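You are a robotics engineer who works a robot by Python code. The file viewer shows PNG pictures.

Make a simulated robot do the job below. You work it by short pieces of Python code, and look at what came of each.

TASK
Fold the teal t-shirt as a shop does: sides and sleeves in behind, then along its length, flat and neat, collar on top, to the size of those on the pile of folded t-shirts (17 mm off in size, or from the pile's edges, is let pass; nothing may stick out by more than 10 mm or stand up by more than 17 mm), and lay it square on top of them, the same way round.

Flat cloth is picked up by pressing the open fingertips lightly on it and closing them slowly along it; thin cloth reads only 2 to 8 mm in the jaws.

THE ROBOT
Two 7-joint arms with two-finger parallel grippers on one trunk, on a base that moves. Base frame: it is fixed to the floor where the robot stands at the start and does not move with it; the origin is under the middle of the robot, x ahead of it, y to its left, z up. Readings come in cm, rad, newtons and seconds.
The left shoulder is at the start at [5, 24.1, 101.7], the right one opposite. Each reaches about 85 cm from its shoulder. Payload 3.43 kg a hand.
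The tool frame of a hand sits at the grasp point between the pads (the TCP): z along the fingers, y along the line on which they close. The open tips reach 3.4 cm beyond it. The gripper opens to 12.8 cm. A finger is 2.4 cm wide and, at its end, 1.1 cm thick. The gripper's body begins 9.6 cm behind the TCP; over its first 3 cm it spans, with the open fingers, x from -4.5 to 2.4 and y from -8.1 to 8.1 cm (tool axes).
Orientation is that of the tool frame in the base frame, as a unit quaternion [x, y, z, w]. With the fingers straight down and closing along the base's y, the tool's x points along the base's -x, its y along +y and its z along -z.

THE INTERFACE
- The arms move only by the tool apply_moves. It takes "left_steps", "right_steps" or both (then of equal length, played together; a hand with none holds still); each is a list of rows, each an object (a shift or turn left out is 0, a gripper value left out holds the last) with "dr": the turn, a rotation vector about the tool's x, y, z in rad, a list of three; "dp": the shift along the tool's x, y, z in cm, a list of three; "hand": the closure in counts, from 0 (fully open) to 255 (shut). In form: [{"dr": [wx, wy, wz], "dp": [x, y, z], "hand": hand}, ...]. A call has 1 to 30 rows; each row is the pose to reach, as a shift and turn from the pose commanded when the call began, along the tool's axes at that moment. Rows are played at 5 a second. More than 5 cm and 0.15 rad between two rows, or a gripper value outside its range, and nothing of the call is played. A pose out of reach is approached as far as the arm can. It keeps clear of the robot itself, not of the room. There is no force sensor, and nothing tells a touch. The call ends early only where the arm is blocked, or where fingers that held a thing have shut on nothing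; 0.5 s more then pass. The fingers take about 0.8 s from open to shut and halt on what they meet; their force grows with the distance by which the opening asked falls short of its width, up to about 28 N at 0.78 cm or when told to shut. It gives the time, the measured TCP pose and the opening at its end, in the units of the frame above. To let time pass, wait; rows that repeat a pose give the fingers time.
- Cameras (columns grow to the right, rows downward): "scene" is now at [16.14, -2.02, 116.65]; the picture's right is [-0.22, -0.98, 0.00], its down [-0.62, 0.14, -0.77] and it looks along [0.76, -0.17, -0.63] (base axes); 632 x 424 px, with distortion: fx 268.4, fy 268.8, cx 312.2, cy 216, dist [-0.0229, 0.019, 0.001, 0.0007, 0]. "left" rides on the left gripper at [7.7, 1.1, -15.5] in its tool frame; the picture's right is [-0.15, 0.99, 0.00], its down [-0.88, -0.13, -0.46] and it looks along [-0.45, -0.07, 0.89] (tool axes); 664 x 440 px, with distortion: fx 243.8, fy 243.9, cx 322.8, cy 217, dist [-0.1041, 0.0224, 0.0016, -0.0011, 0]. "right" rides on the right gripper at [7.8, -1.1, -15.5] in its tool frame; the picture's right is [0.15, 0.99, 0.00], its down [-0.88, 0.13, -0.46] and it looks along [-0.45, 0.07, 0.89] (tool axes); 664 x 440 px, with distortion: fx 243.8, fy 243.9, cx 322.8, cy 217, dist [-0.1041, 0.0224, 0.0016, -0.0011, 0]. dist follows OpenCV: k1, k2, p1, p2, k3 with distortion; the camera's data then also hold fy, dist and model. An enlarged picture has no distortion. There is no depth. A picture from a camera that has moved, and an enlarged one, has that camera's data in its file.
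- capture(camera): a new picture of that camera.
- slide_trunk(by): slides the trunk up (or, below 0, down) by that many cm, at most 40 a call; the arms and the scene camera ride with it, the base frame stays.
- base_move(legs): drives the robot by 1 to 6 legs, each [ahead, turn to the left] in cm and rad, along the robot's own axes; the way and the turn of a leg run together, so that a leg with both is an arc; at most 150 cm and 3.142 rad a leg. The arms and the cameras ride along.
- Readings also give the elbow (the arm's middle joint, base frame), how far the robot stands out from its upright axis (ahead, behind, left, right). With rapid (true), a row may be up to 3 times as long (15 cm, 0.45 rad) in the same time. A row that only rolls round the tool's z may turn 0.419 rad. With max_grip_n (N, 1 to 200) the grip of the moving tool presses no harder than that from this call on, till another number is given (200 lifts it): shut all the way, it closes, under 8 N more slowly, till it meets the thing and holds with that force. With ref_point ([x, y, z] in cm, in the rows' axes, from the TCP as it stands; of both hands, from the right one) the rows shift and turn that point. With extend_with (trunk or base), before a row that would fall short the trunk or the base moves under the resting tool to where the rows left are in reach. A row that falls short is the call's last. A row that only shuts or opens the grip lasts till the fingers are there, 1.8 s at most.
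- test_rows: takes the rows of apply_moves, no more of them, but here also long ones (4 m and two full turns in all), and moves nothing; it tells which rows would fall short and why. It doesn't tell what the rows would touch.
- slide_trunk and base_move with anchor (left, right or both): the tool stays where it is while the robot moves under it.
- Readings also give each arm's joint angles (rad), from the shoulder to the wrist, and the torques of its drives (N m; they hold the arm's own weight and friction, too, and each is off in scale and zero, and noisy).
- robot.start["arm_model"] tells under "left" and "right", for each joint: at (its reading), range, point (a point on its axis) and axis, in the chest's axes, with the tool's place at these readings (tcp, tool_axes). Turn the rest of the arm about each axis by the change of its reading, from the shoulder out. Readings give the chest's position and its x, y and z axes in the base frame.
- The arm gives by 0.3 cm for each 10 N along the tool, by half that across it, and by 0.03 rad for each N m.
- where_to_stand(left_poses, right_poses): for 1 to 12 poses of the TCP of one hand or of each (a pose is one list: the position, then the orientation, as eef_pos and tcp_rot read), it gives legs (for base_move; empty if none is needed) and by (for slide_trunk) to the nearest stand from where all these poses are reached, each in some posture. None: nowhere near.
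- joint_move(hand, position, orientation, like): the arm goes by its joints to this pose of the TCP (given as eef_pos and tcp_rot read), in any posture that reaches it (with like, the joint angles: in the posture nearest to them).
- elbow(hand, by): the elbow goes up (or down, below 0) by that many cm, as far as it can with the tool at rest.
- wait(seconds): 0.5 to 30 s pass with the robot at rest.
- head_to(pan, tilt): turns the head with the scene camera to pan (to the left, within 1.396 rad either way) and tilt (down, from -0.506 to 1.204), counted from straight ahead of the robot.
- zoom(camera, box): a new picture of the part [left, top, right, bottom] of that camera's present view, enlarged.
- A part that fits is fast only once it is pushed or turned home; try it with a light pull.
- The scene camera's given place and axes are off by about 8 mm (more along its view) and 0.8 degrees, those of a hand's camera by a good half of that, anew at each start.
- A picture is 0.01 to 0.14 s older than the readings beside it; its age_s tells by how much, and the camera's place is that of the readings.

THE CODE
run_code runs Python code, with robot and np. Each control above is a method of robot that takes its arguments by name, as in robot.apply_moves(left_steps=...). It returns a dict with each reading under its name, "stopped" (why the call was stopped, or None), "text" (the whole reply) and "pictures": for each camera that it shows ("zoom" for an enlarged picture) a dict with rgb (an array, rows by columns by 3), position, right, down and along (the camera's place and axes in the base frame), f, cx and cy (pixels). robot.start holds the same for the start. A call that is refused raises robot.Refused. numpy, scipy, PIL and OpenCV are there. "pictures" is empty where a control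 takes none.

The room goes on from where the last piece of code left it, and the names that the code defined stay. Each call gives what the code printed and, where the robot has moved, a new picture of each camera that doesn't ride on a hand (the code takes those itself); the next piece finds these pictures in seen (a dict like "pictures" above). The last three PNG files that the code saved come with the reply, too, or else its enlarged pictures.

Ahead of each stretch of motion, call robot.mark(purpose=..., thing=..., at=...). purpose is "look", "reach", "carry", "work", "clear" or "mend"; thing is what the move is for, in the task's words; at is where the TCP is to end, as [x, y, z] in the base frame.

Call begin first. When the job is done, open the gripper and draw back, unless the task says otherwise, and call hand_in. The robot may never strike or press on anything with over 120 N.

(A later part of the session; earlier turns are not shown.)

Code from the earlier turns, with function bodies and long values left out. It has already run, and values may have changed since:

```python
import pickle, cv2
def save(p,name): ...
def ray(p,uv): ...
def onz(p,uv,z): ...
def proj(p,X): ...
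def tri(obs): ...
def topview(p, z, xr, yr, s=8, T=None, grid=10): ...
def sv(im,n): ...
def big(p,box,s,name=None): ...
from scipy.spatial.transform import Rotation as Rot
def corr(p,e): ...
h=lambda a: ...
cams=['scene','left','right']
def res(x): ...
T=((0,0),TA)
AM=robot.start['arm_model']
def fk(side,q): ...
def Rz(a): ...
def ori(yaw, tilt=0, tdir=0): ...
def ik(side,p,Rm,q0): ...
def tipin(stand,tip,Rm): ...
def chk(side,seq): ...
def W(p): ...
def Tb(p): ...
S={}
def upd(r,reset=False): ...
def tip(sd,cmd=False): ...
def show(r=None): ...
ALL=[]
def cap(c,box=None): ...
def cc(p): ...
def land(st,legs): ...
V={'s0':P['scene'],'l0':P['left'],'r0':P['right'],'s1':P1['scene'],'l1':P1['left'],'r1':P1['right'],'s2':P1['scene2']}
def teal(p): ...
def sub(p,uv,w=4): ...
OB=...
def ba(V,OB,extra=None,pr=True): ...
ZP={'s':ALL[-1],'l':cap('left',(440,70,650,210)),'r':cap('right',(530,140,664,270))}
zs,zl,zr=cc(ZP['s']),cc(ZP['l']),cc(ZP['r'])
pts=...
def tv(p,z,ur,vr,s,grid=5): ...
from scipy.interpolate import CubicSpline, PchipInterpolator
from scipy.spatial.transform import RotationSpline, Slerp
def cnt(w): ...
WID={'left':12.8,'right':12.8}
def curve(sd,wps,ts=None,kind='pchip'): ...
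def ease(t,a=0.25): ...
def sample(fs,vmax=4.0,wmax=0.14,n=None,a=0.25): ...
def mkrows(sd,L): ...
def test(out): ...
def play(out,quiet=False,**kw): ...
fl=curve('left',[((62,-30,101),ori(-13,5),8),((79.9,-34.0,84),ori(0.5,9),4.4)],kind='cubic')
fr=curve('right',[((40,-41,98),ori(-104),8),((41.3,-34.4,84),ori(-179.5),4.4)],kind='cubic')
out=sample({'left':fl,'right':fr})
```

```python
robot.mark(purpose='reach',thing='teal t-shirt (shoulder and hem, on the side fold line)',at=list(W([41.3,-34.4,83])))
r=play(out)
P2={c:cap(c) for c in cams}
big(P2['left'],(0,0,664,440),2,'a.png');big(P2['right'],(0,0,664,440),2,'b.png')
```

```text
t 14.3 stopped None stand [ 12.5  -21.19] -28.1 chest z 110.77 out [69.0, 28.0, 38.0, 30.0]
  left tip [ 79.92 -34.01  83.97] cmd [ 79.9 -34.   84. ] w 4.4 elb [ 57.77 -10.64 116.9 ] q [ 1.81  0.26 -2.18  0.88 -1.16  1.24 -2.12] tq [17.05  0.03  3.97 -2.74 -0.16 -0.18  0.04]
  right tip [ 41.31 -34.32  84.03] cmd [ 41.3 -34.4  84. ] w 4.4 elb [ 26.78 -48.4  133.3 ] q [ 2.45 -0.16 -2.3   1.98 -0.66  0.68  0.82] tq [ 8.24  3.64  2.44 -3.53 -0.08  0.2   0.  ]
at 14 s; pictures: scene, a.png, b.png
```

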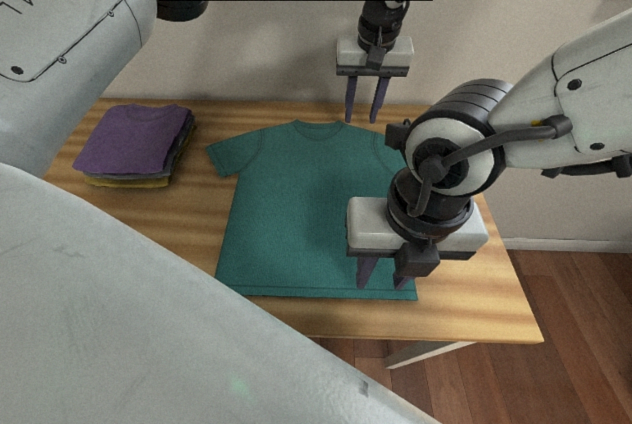

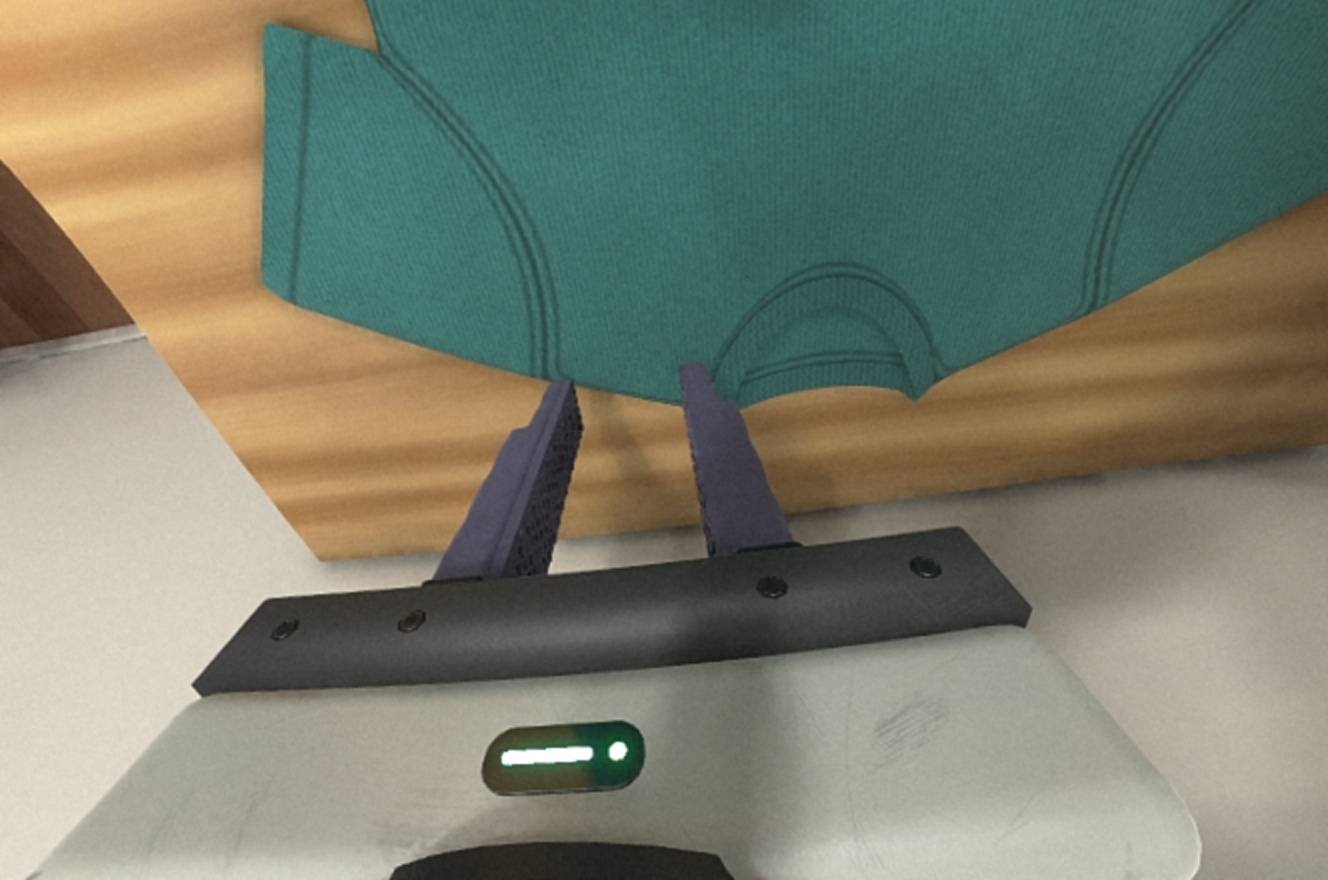

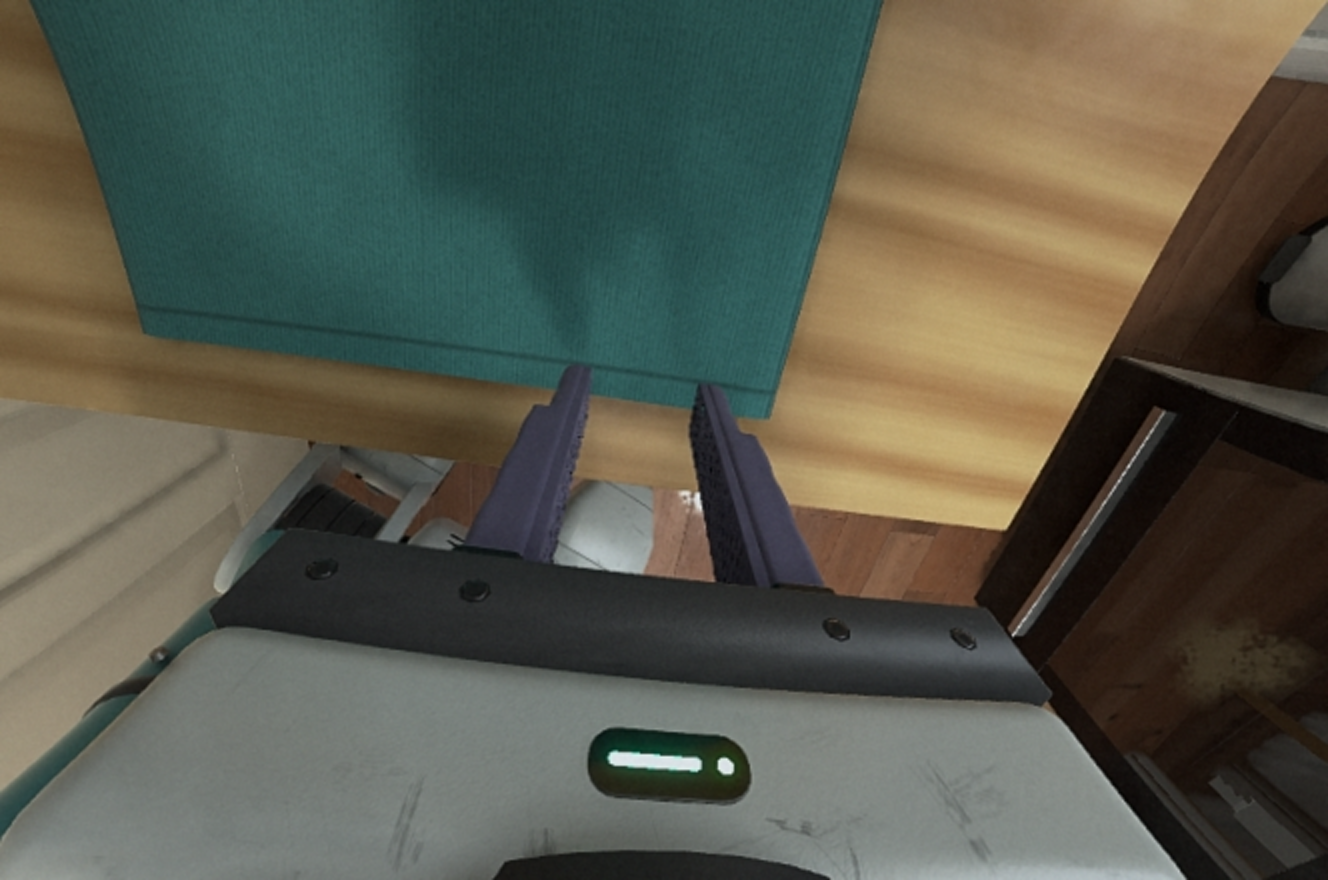

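```python
V['l2']=P2['left'];V['r2']=P2['right']
add={'slRb':('l2',(265,22)),'slRt':('l2',(262,287)),'apR':('l2',(378,52)),'colL':('l2',(918,401)),'colR':('l2',(741,409)),'tFR':('l2',(320,561)),
'hemL':('r2',(143,333)),'hemR':('r2',(771,419)),'tNR':('r2',(1008,531))}
for n,(k,u) in add.items(): OB[n][k]=sub(V[k],np.array(h(u))) if n[0]!='t' else np.array(h(u))
E,XP=ba(V,OB)
ims=[]
for sd in('left','right'):
    z=cap(sd,(265,160,385,240));im=z['rgb'].copy();p,Rm=S[sd];w=S['r'][sd+'_width']
    for sx in(-1.2,1.2):
        for sy in(-w/2,w/2,-w/2-1.1,w/2+1.1):
            u=proj(cc(z),W(p+Rm@[sx,sy,3.4]))[0];cv2.circle(im,tuple(np.round(u).astype(int)),2,(255,0,0),-1)
    ims.append(im)
sv(np.hstack(ims),'a.png')
```

```text
38.562393271920854
[[ 0.87  0.14  0.3   0.34  0.15 -0.45]
 [ 0.3  -0.26 -0.28 -0.33  0.51 -0.31]
 [ 0.05 -0.17 -0.29  0.25  0.56 -0.34]]
hemL [39.57 -8.37 80.09] {'l0': [-0.3, 0.5], 'r0': [-0.4, 0.3], 's0': [-0.6, 0.3], 'l1': [-0.1, 0.0], 'r1': [0.0, -0.3], 'r2': [-0.0, -0.0]}
hemR [ 39.93 -41.51  80.01] {'r0': [0.0, 0.1], 's0': [0.0, -0.1], 's1': [0.0, 0.0], 'l1': [-0.0, 0.1], 'r1': [0.2, -0.3], 's2': [-0.1, -0.0], 'r2': [0.1, 0.0]}
slLt [73.19  1.4  80.18] {'l1': [0.0, -0.1], 'r1': [0.1, 0.3], 's2': [0.1, 0.3]}
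slLb [64.16 -4.29 80.21] {'l1': [0.1, 0.1], 'r1': [-0.3, -0.3], 's2': [-0.1, -0.2]}
slRt [ 73.58 -50.46  80.24] {'s0': [0.3, 0.2], 's1': [0.1, 0.4], 'l1': [0.2, -0.0], 'r1': [0.4, -0.1], 's2': [0.2, 0.1], 'l2': [-0.0, 0.2]}
slRb [ 64.61 -45.1   80.11] {'s1': [0.5, -0.5], 'l1': [0.1, 0.4], 'r1': [-0.1, 0.2], 's2': [-0.2, 0.0], 'l2': [0.2, -0.2]}
apR [ 66.15 -41.52  80.  ] {'s0': [0.2, 0.0], 's1': [0.5, -0.2], 'l1': [0.4, 0.5], 's2': [0.3, -0.3], 'l2': [0.2, -0.2]}
apL [65.54 -7.85 80.14] {'s0': [0.0, -0.2], 'l1': [0.2, -0.2], 's2': [0.1, 0.1]}
colL [ 84.61 -19.08  80.17] {'s0': [-0.2, 0.2], 's2': [0.3, -0.3], 'r1': [0.5, 0.2], 'l2': [-0.2, -0.2]}
colR [ 83.22 -29.17  81.02] {'s0': [-1.0, 0.0], 's2': [-2.3, 0.4], 'l1': [0.1, -1.8], 'l2': [-1.4, 0.2]}
tFL [91.48 39.82 80.19] {'l0': [-0.4, 0.3], 'r0': [-0.5, -0.3], 'l1': [0.8, -0.7], 's2': [0.4, -0.3]}
tNR [ 34.67 -59.29  79.65] {'s0': [0.0, -1.0], 's1': [-0.3, -0.0], 'l1': [-0.7, 0.8], 'r1': [-0.4, 0.3], 's2': [-0.0, 0.3], 'r2': [-1.2, -0.2]}
tFR [ 93.3  -59.19  79.23] {'s0': [0.1, 0.0], 's1': [-1.2, -0.4], 's2': [0.6, 0.8], 'l2': [0.1, 0.0]}
legR [ 37.22 -55.39  -0.05] {'l0': [-0.1, -1.0], 'r0': [0.9, -0.1], 's0': [0.5, -1.1]}
legL [37.84 35.41  0.01] {'l0': [0.0, -0.1], 'r0': [-0.3, -0.1], 'r1': [0.2, 0.2]}
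ovh [  31.65 -144.76   20.79] {'l0': [-0.3, -0.3], 'r0': [-0.4, -0.3], 's0': [-0.9, 0.8], 'l1': [-1.1, 0.3], 'r1': [0.9, -0.4], 's1': [-0.1, -2.5]}
ovc [  37.13 -145.42    4.82] {'l0': [-0.6, -0.8], 'r0': [-0.8, -0.1], 's0': [0.1, 0.2], 'r1': [0.6, 0.7], 's1': [-0.7, -0.0]}
at 14 s; pictures: a.png
```

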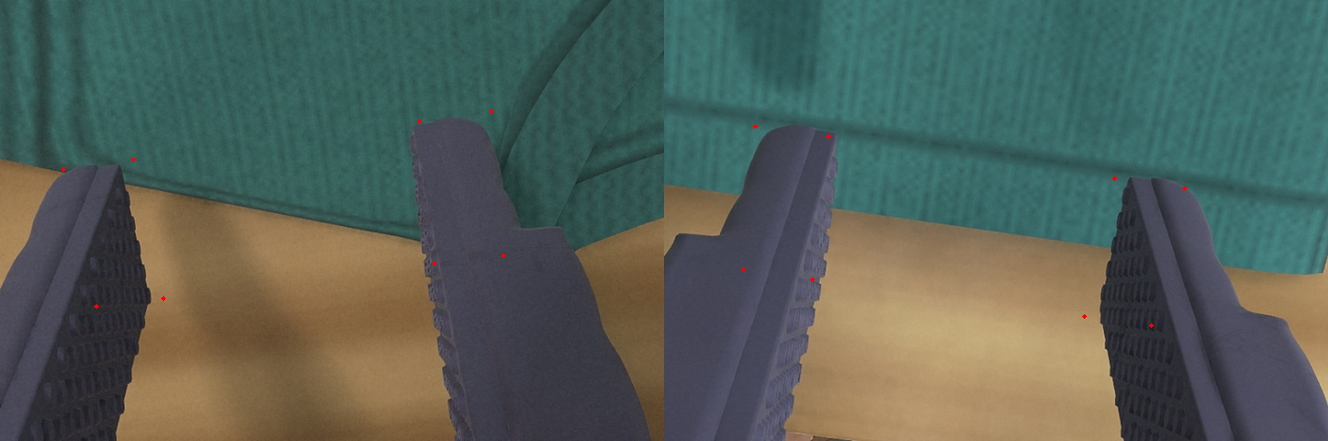

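```python
del OB['colR']['l2']
FT=[]
for z,sd,uv in((ALL[-2],'left',[(119,166),(412,126)]),(ALL[-1],'right',[(172,131),(465,177)])):
    p,Rm=S[sd];FT.append((z,[W(p+Rm@[1.2,sy,3.4]) for sy in(-2.2,2.2)],np.array(uv,float)))
def extra(Ee):
    r=[]
    for z,X,uv in FT:
        e=(proj(corr(z,Ee[cams.index(z['cam'])]),X)-uv).mean(0);r+= [e[0]/3,e[1]/8]
    return np.array(r)
E,XP=ba(V,OB,extra);print(extra(np.array([E[c] for c in cams])))
```

```text
26.16055244614545
[[ 0.82  0.2   0.3   0.35  0.16 -0.5 ]
 [ 0.49 -0.27 -0.33 -0.31  0.38 -0.38]
 [-0.05 -0.15 -0.27  0.31  0.64 -0.36]]
hemL [39.54 -8.33 80.05] {'l0': [-0.5, 0.4], 'r0': [-0.1, 0.2], 's0': [-0.6, 0.3], 'l1': [-0.3, 0.0], 'r1': [0.0, -0.2], 'r2': [-0.0, -0.1]}
hemR [ 39.91 -41.48  79.97] {'r0': [0.2, 0.1], 's0': [0.1, -0.1], 's1': [0.1, 0.0], 'l1': [-0.0, 0.0], 'r1': [0.4, -0.3], 's2': [-0.1, -0.1], 'r2': [0.3, 0.0]}
slLt [73.17  1.48 80.12] {'l1': [0.1, -0.1], 'r1': [-0.0, 0.3], 's2': [0.1, 0.2]}
slLb [64.16 -4.21 80.13] {'l1': [0.1, 0.1], 'r1': [-0.4, -0.3], 's2': [-0.2, -0.2]}
slRt [ 73.58 -50.42  80.2 ] {'s0': [0.4, 0.2], 's1': [0.1, 0.3], 'l1': [0.2, -0.1], 'r1': [0.4, -0.1], 's2': [0.1, 0.2], 'l2': [-0.0, 0.2]}
slRb [ 64.56 -45.03  80.07] {'s1': [0.5, -0.4], 'l1': [0.1, 0.2], 'r1': [0.1, 0.1], 's2': [-0.3, 0.2], 'l2': [0.1, -0.1]}
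apR [ 66.11 -41.42  79.99] {'s0': [0.2, 0.0], 's1': [0.4, -0.1], 'l1': [0.4, 0.4], 's2': [0.0, -0.3], 'l2': [0.1, -0.1]}
apL [65.54 -7.79 80.06] {'s0': [-0.0, -0.2], 'l1': [0.1, -0.2], 's2': [0.1, 0.1]}
colL [ 84.6  -18.96  80.14] {'s0': [-0.4, 0.2], 's2': [0.0, -0.3], 'r1': [0.7, 0.2], 'l2': [-0.4, -0.2]}
colR [ 84.57 -29.75  80.12] {'s0': [-0.1, 0.3], 's2': [-0.2, -0.0], 'l1': [-0.3, 0.4]}
tFL [91.24 39.71 80.24] {'l0': [-0.5, 0.5], 'r0': [-0.7, -0.4], 'l1': [1.1, -0.8], 's2': [0.4, -0.3]}
tNR [ 34.65 -59.3   79.61] {'s0': [0.2, -0.9], 's1': [-0.2, -0.1], 'l1': [-0.5, 0.7], 'r1': [-0.3, 0.3], 's2': [-0.1, 0.2], 'r2': [-1.1, -0.2]}
tFR [ 93.36 -59.18  79.21] {'s0': [0.1, -0.1], 's1': [-1.2, -0.6], 's2': [0.7, 0.8], 'l2': [0.1, -0.1]}
legR [ 37.14 -55.41  -0.03] {'l0': [0.2, -1.1], 'r0': [0.7, -0.1], 's0': [0.6, -1.0]}
legL [37.68 35.44  0.05] {'l0': [0.3, -0.3], 'r0': [-0.4, -0.1], 'r1': [0.0, 0.3]}
ovh [  31.58 -143.88   21.59] {'l0': [0.1, -0.4], 'r0': [-1.0, -0.2], 's0': [-0.9, 0.6], 'l1': [-0.8, -0.0], 'r1': [0.8, -0.5], 's1': [-0.2, -2.4]}
ovc [  36.99 -144.49    5.74] {'l0': [-0.2, -0.9], 'r0': [-1.2, 0.0], 's0': [0.2, 0.1], 'r1': [0.5, 0.6], 's1': [-0.7, 0.2]}
[ 0.51 -0.55 -2.37  0.39]
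at 14 s; pictures: none, as the robot has not moved
```

```python
def go(vmax=4.0,n=None,quiet=False,a=0.25,kw={},**hands):
    return play(sample({sd:curve(sd,w) for sd,w in hands.items()},vmax=vmax,n=n,a=a),quiet=quiet,**kw)
robot.mark(purpose='reach',thing='teal t-shirt (press the fingertips on it)',at=list(W([41.3,-34.2,83])))
go(left=[((80.0,-33.7,80.7),)],right=[((41.3,-34.2,80.5),)],n=4)
go(left=[((80.0,-33.7,80.1),)],right=[((41.3,-34.2,79.9),)],n=2)
go(left=[((80.0,-33.7,79.75),)],right=[((41.3,-34.2,79.55),)],n=1)
```

```text
t 15.4 stopped None stand [ 12.5  -21.19] -28.1 chest z 110.76 out [69.0, 28.0, 38.0, 30.0]
  left tip [ 80.05 -33.72  80.65] cmd [ 80.  -33.7  80.7] w 4.4 elb [ 58.17 -10.48 114.9 ] q [ 1.74  0.26 -2.16  0.87 -1.21  1.2  -2.11] tq [16.81 -0.24  4.13 -2.71 -0.15 -0.19  0.05]
  right tip [ 41.24 -34.18  80.54] cmd [ 41.3 -34.2  80.5] w 4.4 elb [ 29.11 -49.05 130.7 ] q [ 2.34 -0.18 -2.32  1.97 -0.83  0.64  0.95] tq [ 9.6   2.84  2.67 -2.62 -0.04  0.01 -0.02]
t 16.2 stopped None stand [ 12.5  -21.19] -28.1 chest z 110.86 out [69.0, 28.0, 38.0, 30.0]
  left tip [ 80.06 -33.73  80.36] cmd [ 80.  -33.7  80.1] w 4.4 elb [ 58.22 -10.61 114.7 ] q [ 1.74  0.26 -2.16  0.87 -1.22  1.19 -2.11] tq [13.97 -0.55  3.35 -2.5  -0.04 -0.23 -0.01]
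  right tip [ 41.26 -34.18  80.28] cmd [ 41.3 -34.2  79.9] w 4.4 elb [ 29.58 -50.01 130.  ] q [ 2.3  -0.16 -2.3   1.97 -0.9   0.67  1.  ] tq [ 6.89  0.86  1.86 -2.49 -0.18 -0.35  0.  ]
t 16.7 stopped None stand [ 12.49 -21.2 ] -28.1 chest z 110.8 out [69.0, 28.0, 38.0, 30.0]
  left tip [ 80.06 -33.73  80.34] cmd [ 80.   -33.7   79.75] w 4.4 elb [ 58.18 -10.7  114.6 ] q [ 1.73  0.26 -2.16  0.86 -1.22  1.19 -2.11] tq [12.13 -0.73  3.04 -1.77  0.14 -0.22  0.02]
  right tip [ 41.26 -34.19  80.26] cmd [ 41.3  -34.2   79.55] w 4.4 elb [ 29.76 -50.62 129.6 ] q [ 2.28 -0.14 -2.29  1.96 -0.94  0.69  1.02] tq [ 4.79 -0.23  1.28 -1.3  -0.25 -0.56  0.05]
at 17 s; pictures: scene
```

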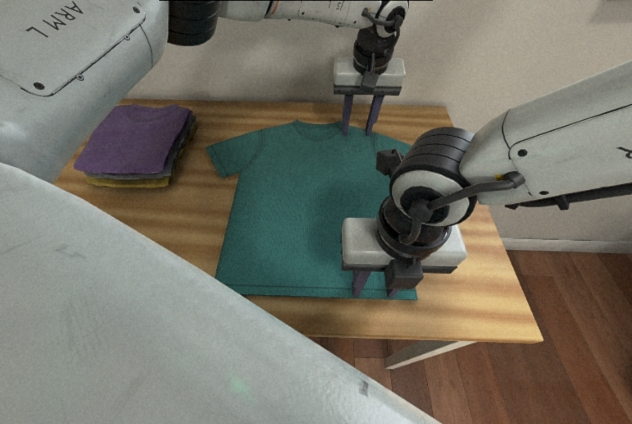

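```python
def rowsW(**hands):
    # explicit rows: list of (tip,R,width)
    out={}
    for sd,L in hands.items():
        out[sd]=[]
        for t,Rm,w in L:
            Rm=S['c'+sd][1] if Rm is None else Rm;t=tip(sd,1) if t is None else np.array(t,float)
            out[sd].append((t-3.4*Rm[:,2],Rm,w))
    return out
ws=[4.4,3.9,3.4,2.9,2.4,1.9,1.4,0.8,0,0,0]
robot.mark(purpose='work',thing='teal t-shirt (pinch it on the fold line)',at=list(W([41.3,-34.2,83.5])))
r=play(rowsW(left=[((80,-33.7,80.02),None,w) for w in ws],right=[((41.3,-34.2,80.05),None,w) for w in ws]))
def hands(box=(235,130,415,250),name='a.png'):
    Z={sd:cap(sd,box) for sd in('left','right')};sv(np.hstack([Z['left']['rgb'],Z['right']['rgb']]),name);return Z
Z=hands()
z=cap('scene',(320,230,470,330));save(z,'b.png')
```

```text
t 21.2 stopped None stand [ 12.5  -21.19] -28.1 chest z 110.78 out [69.0, 28.0, 38.0, 30.0]
  left tip [ 80.03 -33.75  80.37] cmd [ 80.   -33.7   80.02] w 0.34 elb [ 58.13 -10.57 114.8 ] q [ 1.74  0.26 -2.16  0.88 -1.22  1.19 -2.1 ] tq [13.28  0.01  3.18 -1.98 -0.08 -0.21  0.01]
  right tip [ 41.35 -34.09  80.32] cmd [ 41.3  -34.2   80.05] w 0.4 elb [ 29.72 -50.72 129.6 ] q [ 2.28 -0.14 -2.28  1.96 -0.94  0.69  1.02] tq [ 8.29  1.81  2.17 -1.51  0.06  0.36 -0.04]
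at 21 s; pictures: scene, a.png, b.png
```

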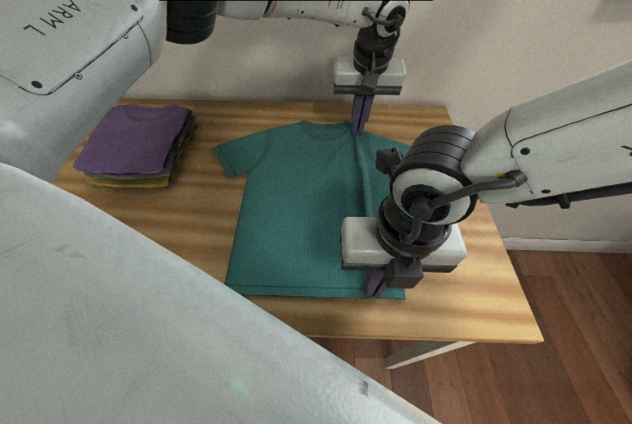

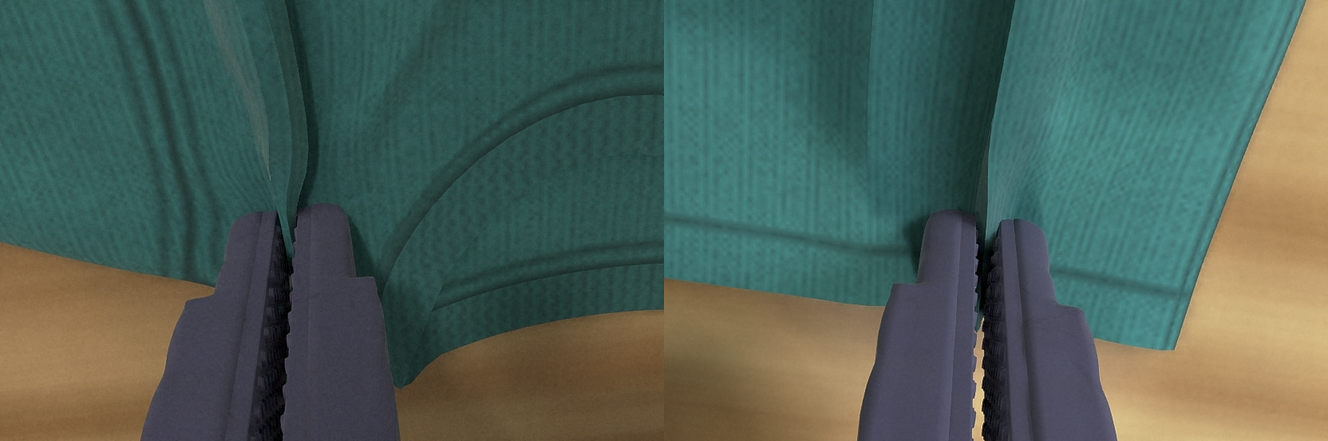

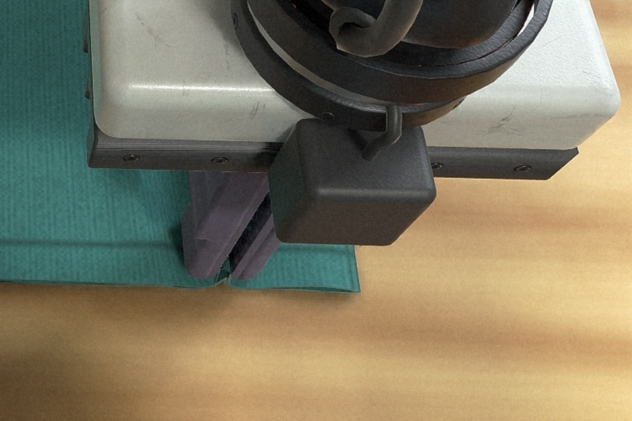

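```python
z=cap('scene',(340,270,415,320));save(z,'c.png')
robot.mark(purpose='work',thing='teal t-shirt (lift it by the fold line and turn it over)',at=list(W([41.3,-33,92])))
go(left=[((79.6,-33.2,88.4),)],right=[((41.0,-33.7,88.3),)],vmax=2.0)
Z=hands((180,80,480,280))
z=cap('scene',(230,200,440,340));save(z,'b.png')
```

```text
t 22.8 stopped None stand [ 12.5  -21.19] -28.1 chest z 110.78 out [68.0, 28.0, 39.0, 30.0]
  left tip [ 79.65 -33.14  88.42] cmd [ 79.6 -33.2  88.4] w 0.34 elb [ 57.71  -8.99 118.9 ] q [ 1.88  0.3  -2.12  0.93 -1.2   1.32 -2.11] tq [16.02 -0.49  4.6  -3.24 -0.17 -0.04  0.  ]
  right tip [ 40.95 -33.68  88.35] cmd [ 41.  -33.7  88.3] w 0.4 elb [ 25.97 -52.94 132.9 ] q [ 2.4  -0.01 -2.12  1.97 -0.81  0.9   0.95] tq [ 8.76  2.22  3.46 -3.52  0.07  0.22 -0.05]
at 23 s; pictures: scene, c.png, a.png, b.png
```

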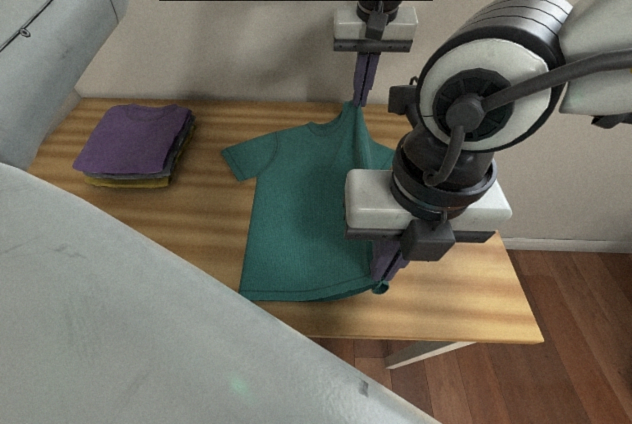

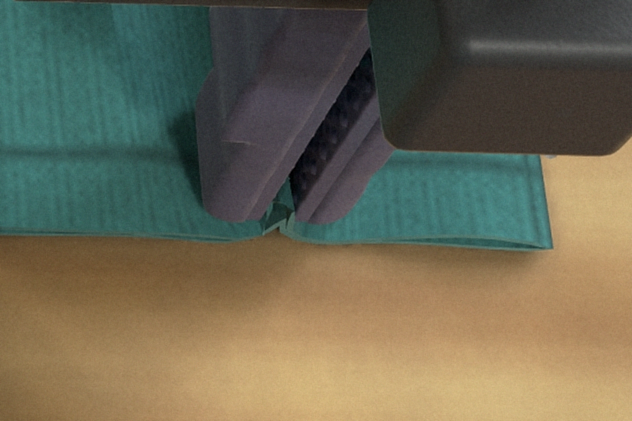

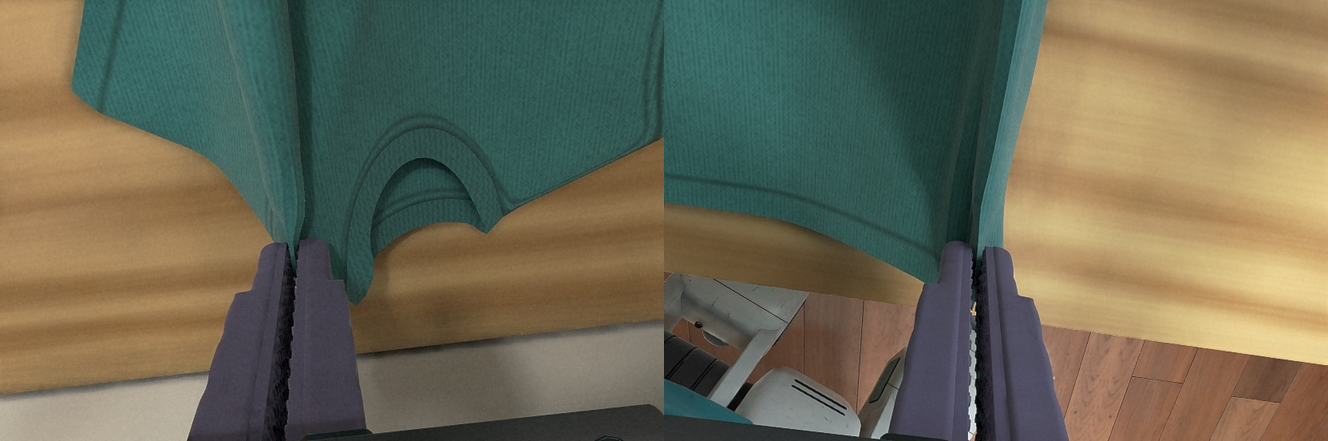

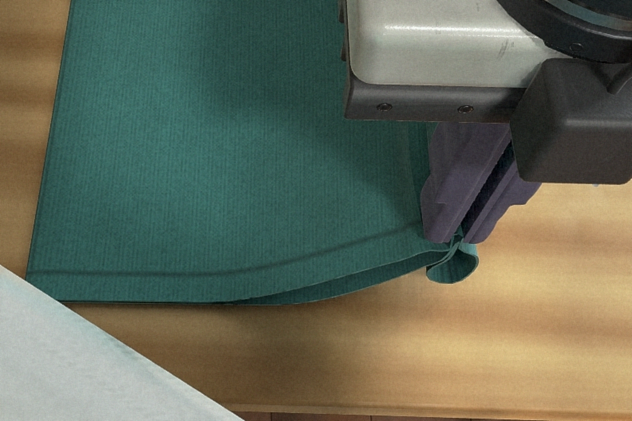

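```python
z=cap('scene',(345,255,405,300));big(z,(0,0,632,421),2,'a.png')
```

```text
at 23 s; pictures: a.png
```

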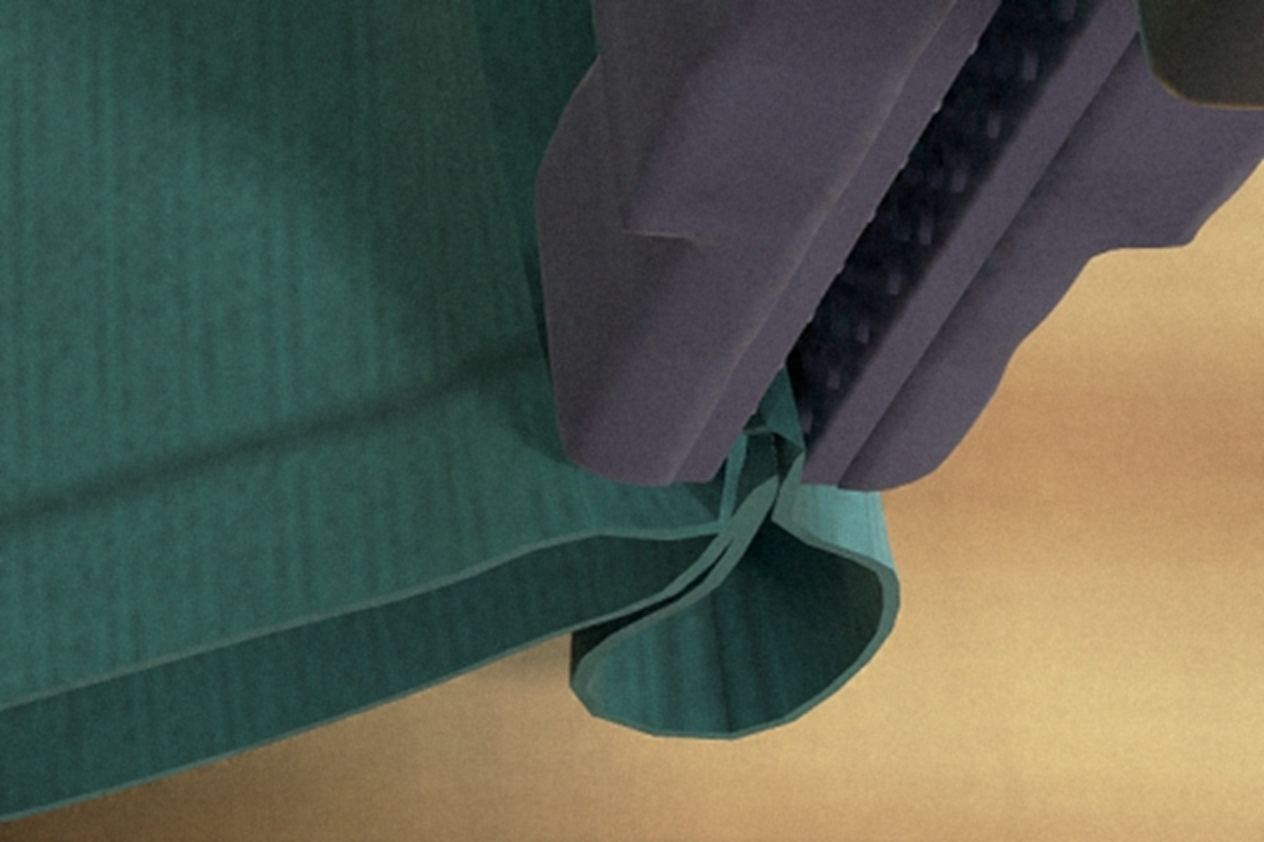

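```python
def sm(x):x=min(max(x,0),1);return x*x*(3-2*x)
m0=(tip('left',1)+tip('right',1))/2;D=np.linalg.norm(tip('left',1)-tip('right',1));dv=tip('left',1)-tip('right',1);psi0=np.degrees(np.arctan2(dv[1],dv[0]));print(m0,D,psi0)
def pair(sd,mid,psi,tilt,extra_t=0,d=None):
    d=D if d is None else d
    e=np.array([np.cos(np.radians(psi)),np.sin(np.radians(psi)),0])
    Rm=Rot.from_rotvec(Rz(np.radians(psi-90))@np.array([0,-1.,0])*np.radians(tilt)).as_matrix()@ori(psi if sd=='left' else psi-180,extra_t,psi)
    return np.array(mid)+(1 if sd=='left' else -1)*d/2*e,Rm
def lift(sd):
    def f(s):
        k=sm((s-0.15)/0.85)
        mid=np.array([m0[0]+(57-m0[0])*k,m0[1]+(-39.5-m0[1])*k*k,m0[2]+(116-m0[2])*(1-(1-s)**1.6)])
        t,Rm=pair(sd,mid,psi0+(62-psi0)*k,25*sm(s),9*(1-sm(s)) if sd=='left' else 0)
        return t,Rm,0
    return f
out=sample({sd:lift(sd) for sd in('left','right')},vmax=3.5);r=test(out)
```

```text
[ 60.3  -33.45  88.35] 38.60336772873578 0.7421318042446665
TEST 19 rows: every row is in reach
at 23 s; pictures: scene
```

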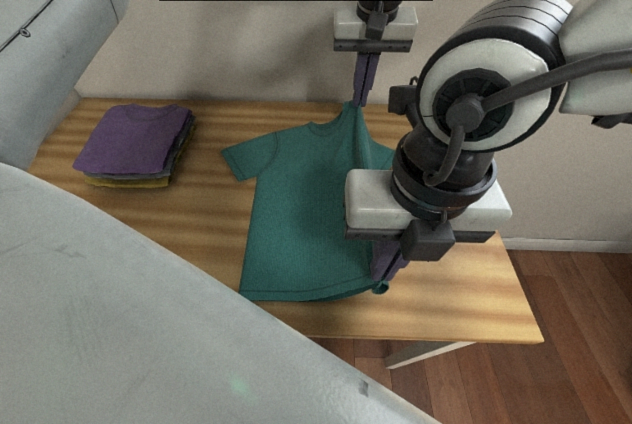

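```python
out=sample({sd:lift(sd) for sd in('left','right')},vmax=3.0)
robot.mark(purpose='work',thing='teal t-shirt (lift it and turn it over)',at=list(W(out['right'][-1][0])))
r=play(out)
sv(np.hstack([cap('left')['rgb'],cap('right')['rgb']]),'a.png')
```

```text
t 27.8 stopped None stand [ 12.5  -21.19] -28.1 chest z 110.79 out [49.0, 28.0, 52.0, 46.0]
  left tip [ 66.08 -22.43 116.01] cmd [ 66.06 -22.46 116.  ] w 0.34 elb [ 48.73  10.49 130.9 ] q [ 2.65  0.78 -2.    1.7  -1.13  1.56 -0.75] tq [ 8.27 -3.39  5.32 -3.38 -0.45 -0.21  0.06]
  right tip [ 47.96 -56.52 116.  ] cmd [ 47.94 -56.54 116.  ] w 0.4 elb [ 12.51 -65.41 132.8 ] q [ 2.54  0.57 -1.86  1.65 -1.13  1.55 -0.56] tq [ 9.69 -2.58  4.74 -4.28 -0.5  -0.18 -0.03]
at 28 s; pictures: scene, a.png
```

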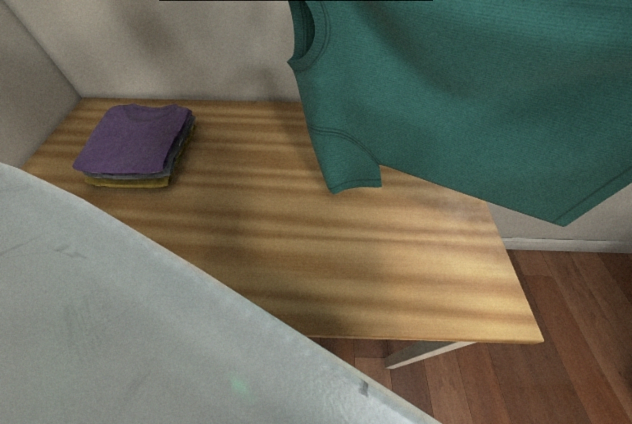

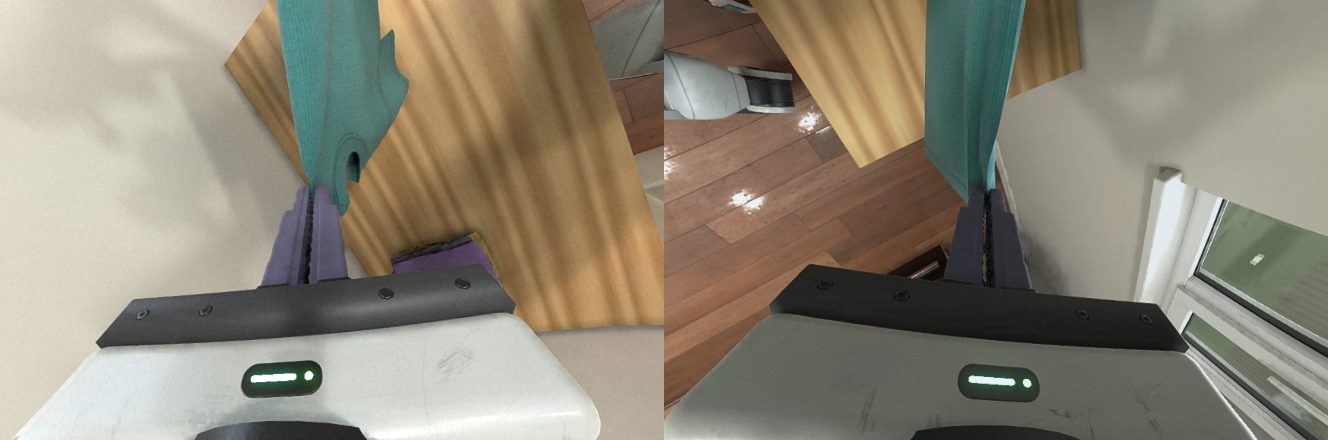

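```python
robot.mark(purpose='work',thing='teal t-shirt (turn it over)',at=list(W([61,-36,119])))
r=robot.base_move(legs=[[2.6,np.radians(28.1)]]);upd(r,True)
r=robot.head_to(pan=0,tilt=1.05);upd(r,True);show()
sv(np.hstack([cap('left')['rgb'],cap('right')['rgb']]),'a.png')
```

```text
t 31.1 stopped None stand [ 15.72 -21.4 ] 0.2 chest z 110.79 out [49.0, 28.0, 52.0, 46.0]
  left tip [ 63.01   2.45 115.95] cmd [ 63.01   2.45 115.95] w 0.34 elb [ 32.11  23.09 131.01] q [ 2.64  0.78 -2.    1.7  -1.13  1.56 -0.74] tq [ 8.42 -3.65  5.25 -3.99 -0.37 -0.32  0.05]
  right tip [ 63.2  -36.13 115.96] cmd [ 63.2  -36.13 115.96] w 0.4 elb [ 36.17 -60.68 132.8 ] q [ 2.54  0.57 -1.86  1.65 -1.13  1.55 -0.56] tq [ 9.27 -2.81  4.67 -4.27 -0.42 -0.14 -0.06]
at 31 s; pictures: scene, a.png
```

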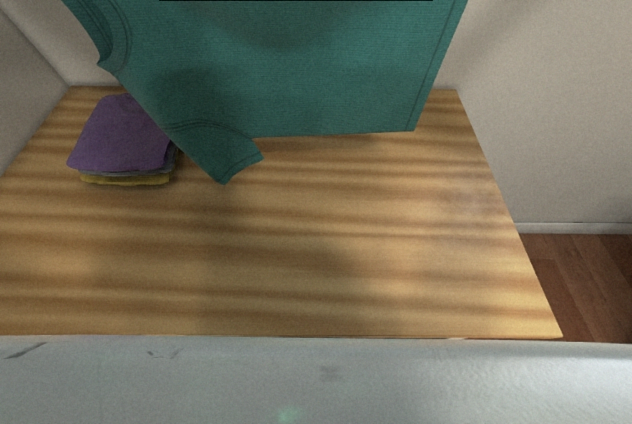

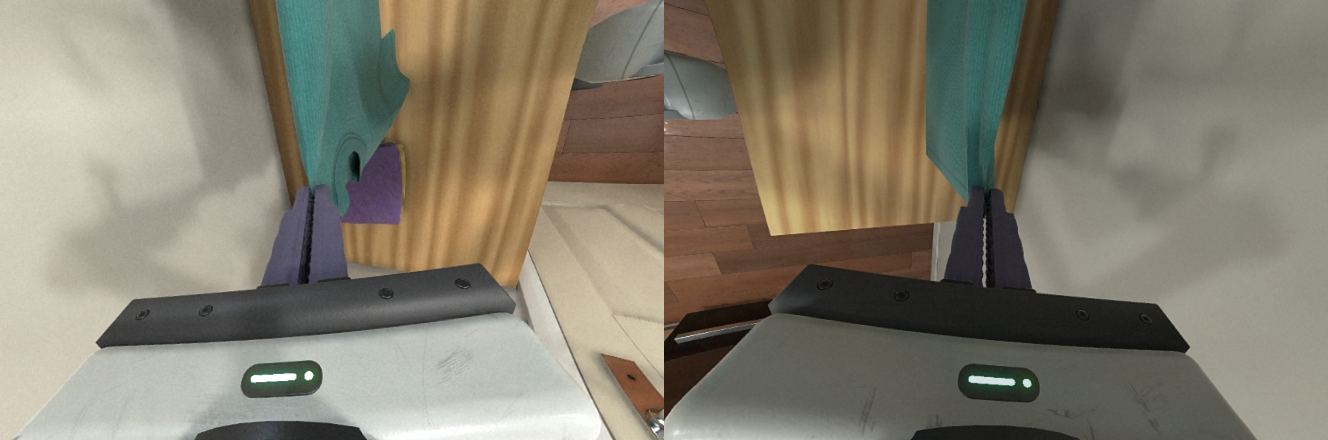

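```python
rng=np.random.default_rng(0)
def best(side,st,tp,Rm,n=6):
    p,Rr=tipin(st,tp,Rm);rg=np.array(AM[side]['range']);bb=None
    for k in range(n):
        q0=np.array([1.8,0.1,-1.9,1.5,-1.2,1.2,0]) if k==0 else rg[:,0]+rng.random(7)*(rg[:,1]-rg[:,0])
        q,e=ik(side,p,Rr,q0)
        if bb is None or e<bb[1]-1e-3:bb=(q,e)
        if e<0.05:break
    return bb
for zc in(110.8,120,103):
  st=(15.7,-21.4,0,zc)
  for u in(45,58):
    print(zc,u,[(v,round(best('left',st,(u,v,80.3),ori(180 if u>50 else 0))[1],1)) for v in(-34,-37,-40,-43,-46)])
print(best('left',(15.7,-21.4,0,110.8),(58,-41,80.3),ori(180)))
```

```text
110.8 45 [(-34, np.float64(0.0)), (-37, np.float64(0.0)), (-40, np.float64(0.0)), (-43, np.float64(1.6)), (-46, np.float64(3.5))]
110.8 58 [(-34, np.float64(0.0)), (-37, np.float64(0.0)), (-40, np.float64(0.5)), (-43, np.float64(2.3)), (-46, np.float64(4.2))]
120 45 [(-34, np.float64(0.0)), (-37, np.float64(0.0)), (-40, np.float64(0.0)), (-43, np.float64(1.5)), (-46, np.float64(3.4))]
120 58 [(-34, np.float64(0.0)), (-37, np.float64(0.0)), (-40, np.float64(0.9)), (-43, np.float64(2.7)), (-46, np.float64(4.6))]
103 45 [(-34, np.float64(0.0)), (-37, np.float64(0.0)), (-40, np.float64(0.0)), (-43, np.float64(1.6)), (-46, np.float64(3.5))]
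103 58 [(-34, np.float64(0.0)), (-37, np.float64(0.0)), (-40, np.float64(0.5)), (-43, np.float64(2.3)), (-46, np.float64(4.2))]
(array([ 1.48, -0.38, -1.57,  0.95, -1.67,  1.51,  1.34]), np.float64(1.0935969642528607))
at 31 s; pictures: none, as the robot has not moved
```

```python
m0=(tip('left',1)+tip('right',1))/2
ts=[0,0.22,0.34,0.43,0.53,0.92,1]
mids=PchipInterpolator(ts,np.array([m0,[79,-21.5,116.3],[85,-22,115.5],[79.5,-21.8,112.3],[72,-21.3,105],[48.5,-20.1,83.8],[44.5,-20,81.5]]))
til=PchipInterpolator([0,0.34,0.53,0.92,1],[25,40,34,10,6])
def lay(sd):
    def f(s):
        t,Rm=pair(sd,mids(s),90.25-0.25*s,float(til(s)));return t,Rm,0
    return f
out=sample({sd:lay(sd) for sd in('left','right')},vmax=2.7,a=0.1);r=test(out)
print([np.round(o[0],0).tolist() for o in out['left']])
```

```text
TEST 46 rows: left hand would fall short: row 29, 30 (row 29: joint 4 at its end (1 is at the shoulder); short by 0.9 cm and 0.0 rad; the last pose is in reach with the trunk moved by 5.0 cm; with extend_with the robot looks for a place from which the rows are in reach)
[[62.0, 2.0, 119.0], [62.0, 2.0, 119.0], [63.0, 2.0, 119.0], [65.0, 1.0, 119.0], [67.0, 1.0, 119.0], [68.0, -0.0, 119.0], [70.0, -1.0, 119.0], [72.0, -1.0, 119.0], [73.0, -2.0, 119.0], [75.0, -2.0, 119.0], [76.0, -2.0, 119.0], [78.0, -2.0, 119.0], [79.0, -2.0, 119.0], [81.0, -3.0, 119.0], [82.0, -3.0, 118.0], [83.0, -3.0, 118.0], [82.0, -3.0, 118.0], [81.0, -3.0, 117.0], [79.0, -3.0, 116.0], [78.0, -3.0, 115.0], [76.0, -2.0, 114.0], [74.0, -2.0, 112.0], [72.0, -2.0, 110.0], [70.0, -2.0, 108.0], [69.0, -2.0, 107.0], [67.0, -2.0, 105.0], [66.0, -2.0, 104.0], [64.0, -2.0, 102.0], [63.0, -2.0, 101.0], [61.0, -1.0, 99.0], [60.0, -1.0, 98.0], [59.0, -1.0, 97.0], [57.0, -1.0, 95.0], [56.0, -1.0, 94.0], [55.0, -1.0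, 93.0], [53.0, -1.0, 92.0], [52.0, -1.0, 90.0], [51.0, -1.0, 89.0], [50.0, -1.0, 88.0], [48.0, -1.0, 87.0], [47.0, -1.0, 87.0], [46.0, -1.0, 86.0], [45.0, -1.0, 85.0], [45.0, -1.0, 85.0], [44.0, -1.0, 85.0], [44.0, -1.0, 85.0]]
at 31 s; pictures: scene
```

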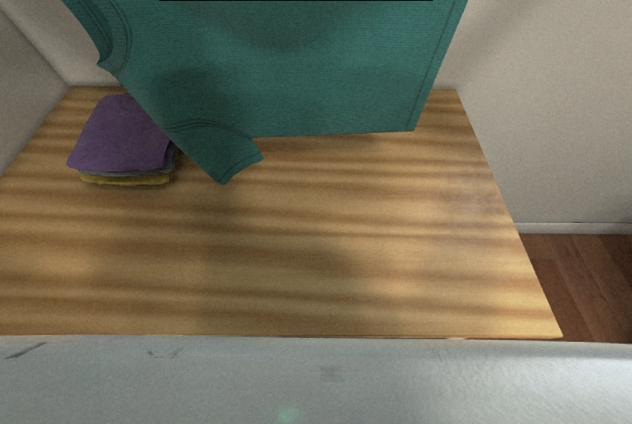

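```python
mids=PchipInterpolator(ts,np.array([m0,[79,-21.5,116.3],[85,-22,115.5],[79.5,-21.8,112.3],[72,-21.3,105],[49,-20.1,83.8],[45,-20,81.5]]))
til=PchipInterpolator([0,0.34,0.53,0.92,1],[25,40,33,5,0])
def part(f,a,b):return lambda s:f(a+(b-a)*s)
r=test(sample({sd:lay(sd) for sd in('left','right')},vmax=3,a=0.1))
if 'every row' in r['text']:
    robot.mark(purpose='work',thing='teal t-shirt (lay it face down)',at=list(W([45,-39.3,85])))
    r=play(sample({sd:part(lay(sd),0,0.6) for sd in('left','right')},vmax=2.6,a=0.15))
    sv(np.hstack([cap('left')['rgb'],cap('right')['rgb']]),'a.png')
```

```text
TEST 41 rows: every row is in reach
t 37.6 stopped None stand [ 15.72 -21.4 ] 0.2 chest z 110.78 out [53.0, 28.0, 51.0, 51.0]
  left tip [ 67.37  -1.74 100.55] cmd [ 67.37  -1.72 100.54] w 0.34 elb [ 36.89  22.6  127.8 ] q [ 2.41  0.75 -2.15  1.98 -1.47  1.16 -0.43] tq [ 9.96 -2.7   5.93 -3.46 -0.44 -0.25 -0.01]
  right tip [ 67.43 -40.38 100.5 ] cmd [ 67.44 -40.33 100.54] w 0.4 elb [ 38.02 -65.58 126.7 ] q [ 2.34  0.76 -2.06  1.98 -1.51  1.22 -0.4 ] tq [10.13 -3.77  5.89 -3.42 -0.44 -0.03 -0.1 ]
at 38 s; pictures: scene, a.png
```

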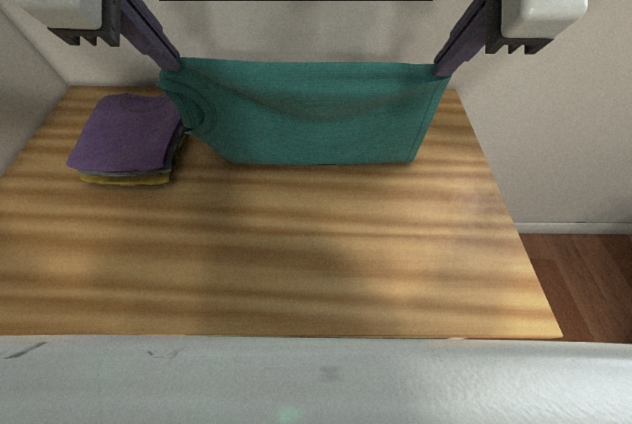

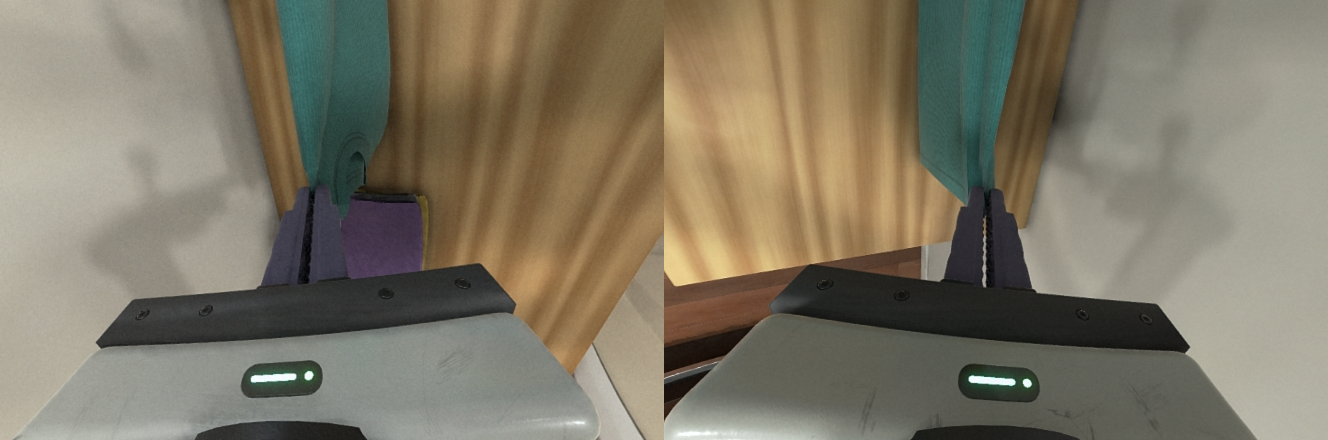

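```python
r=play(sample({sd:part(lay(sd),0.6,1) for sd in('left','right')},vmax=2.4,a=0.2))
sv(np.hstack([cap('left')['rgb'],cap('right')['rgb']]),'a.png')
p=cap('scene');sv(tv(p,80.3,(33,92),(-55,15),14),'b.png')
```

```text
t 41.9 stopped None stand [ 15.72 -21.4 ] 0.2 chest z 110.8 out [36.0, 28.0, 55.0, 52.0]
  left tip [44.97 -0.76 81.51] cmd [45.  -0.7 81.5] w 0.34 elb [ 38.13  26.85 118.6 ] q [ 2.04  0.94 -2.18  2.43 -1.55  1.22 -0.18] tq [ 7.8  -2.64  4.55 -0.37 -0.01 -0.07 -0.05]
  right tip [ 45.07 -39.29  81.52] cmd [ 45.  -39.3  81.5] w 0.37 elb [ 41.14 -66.67 120.2 ] q [ 2.05  0.8  -2.17  2.41 -1.52  1.17 -0.07] tq [ 8.1  -2.39  4.27 -0.43 -0.01  0.    0.  ]
at 42 s; pictures: scene, a.png, b.png
```

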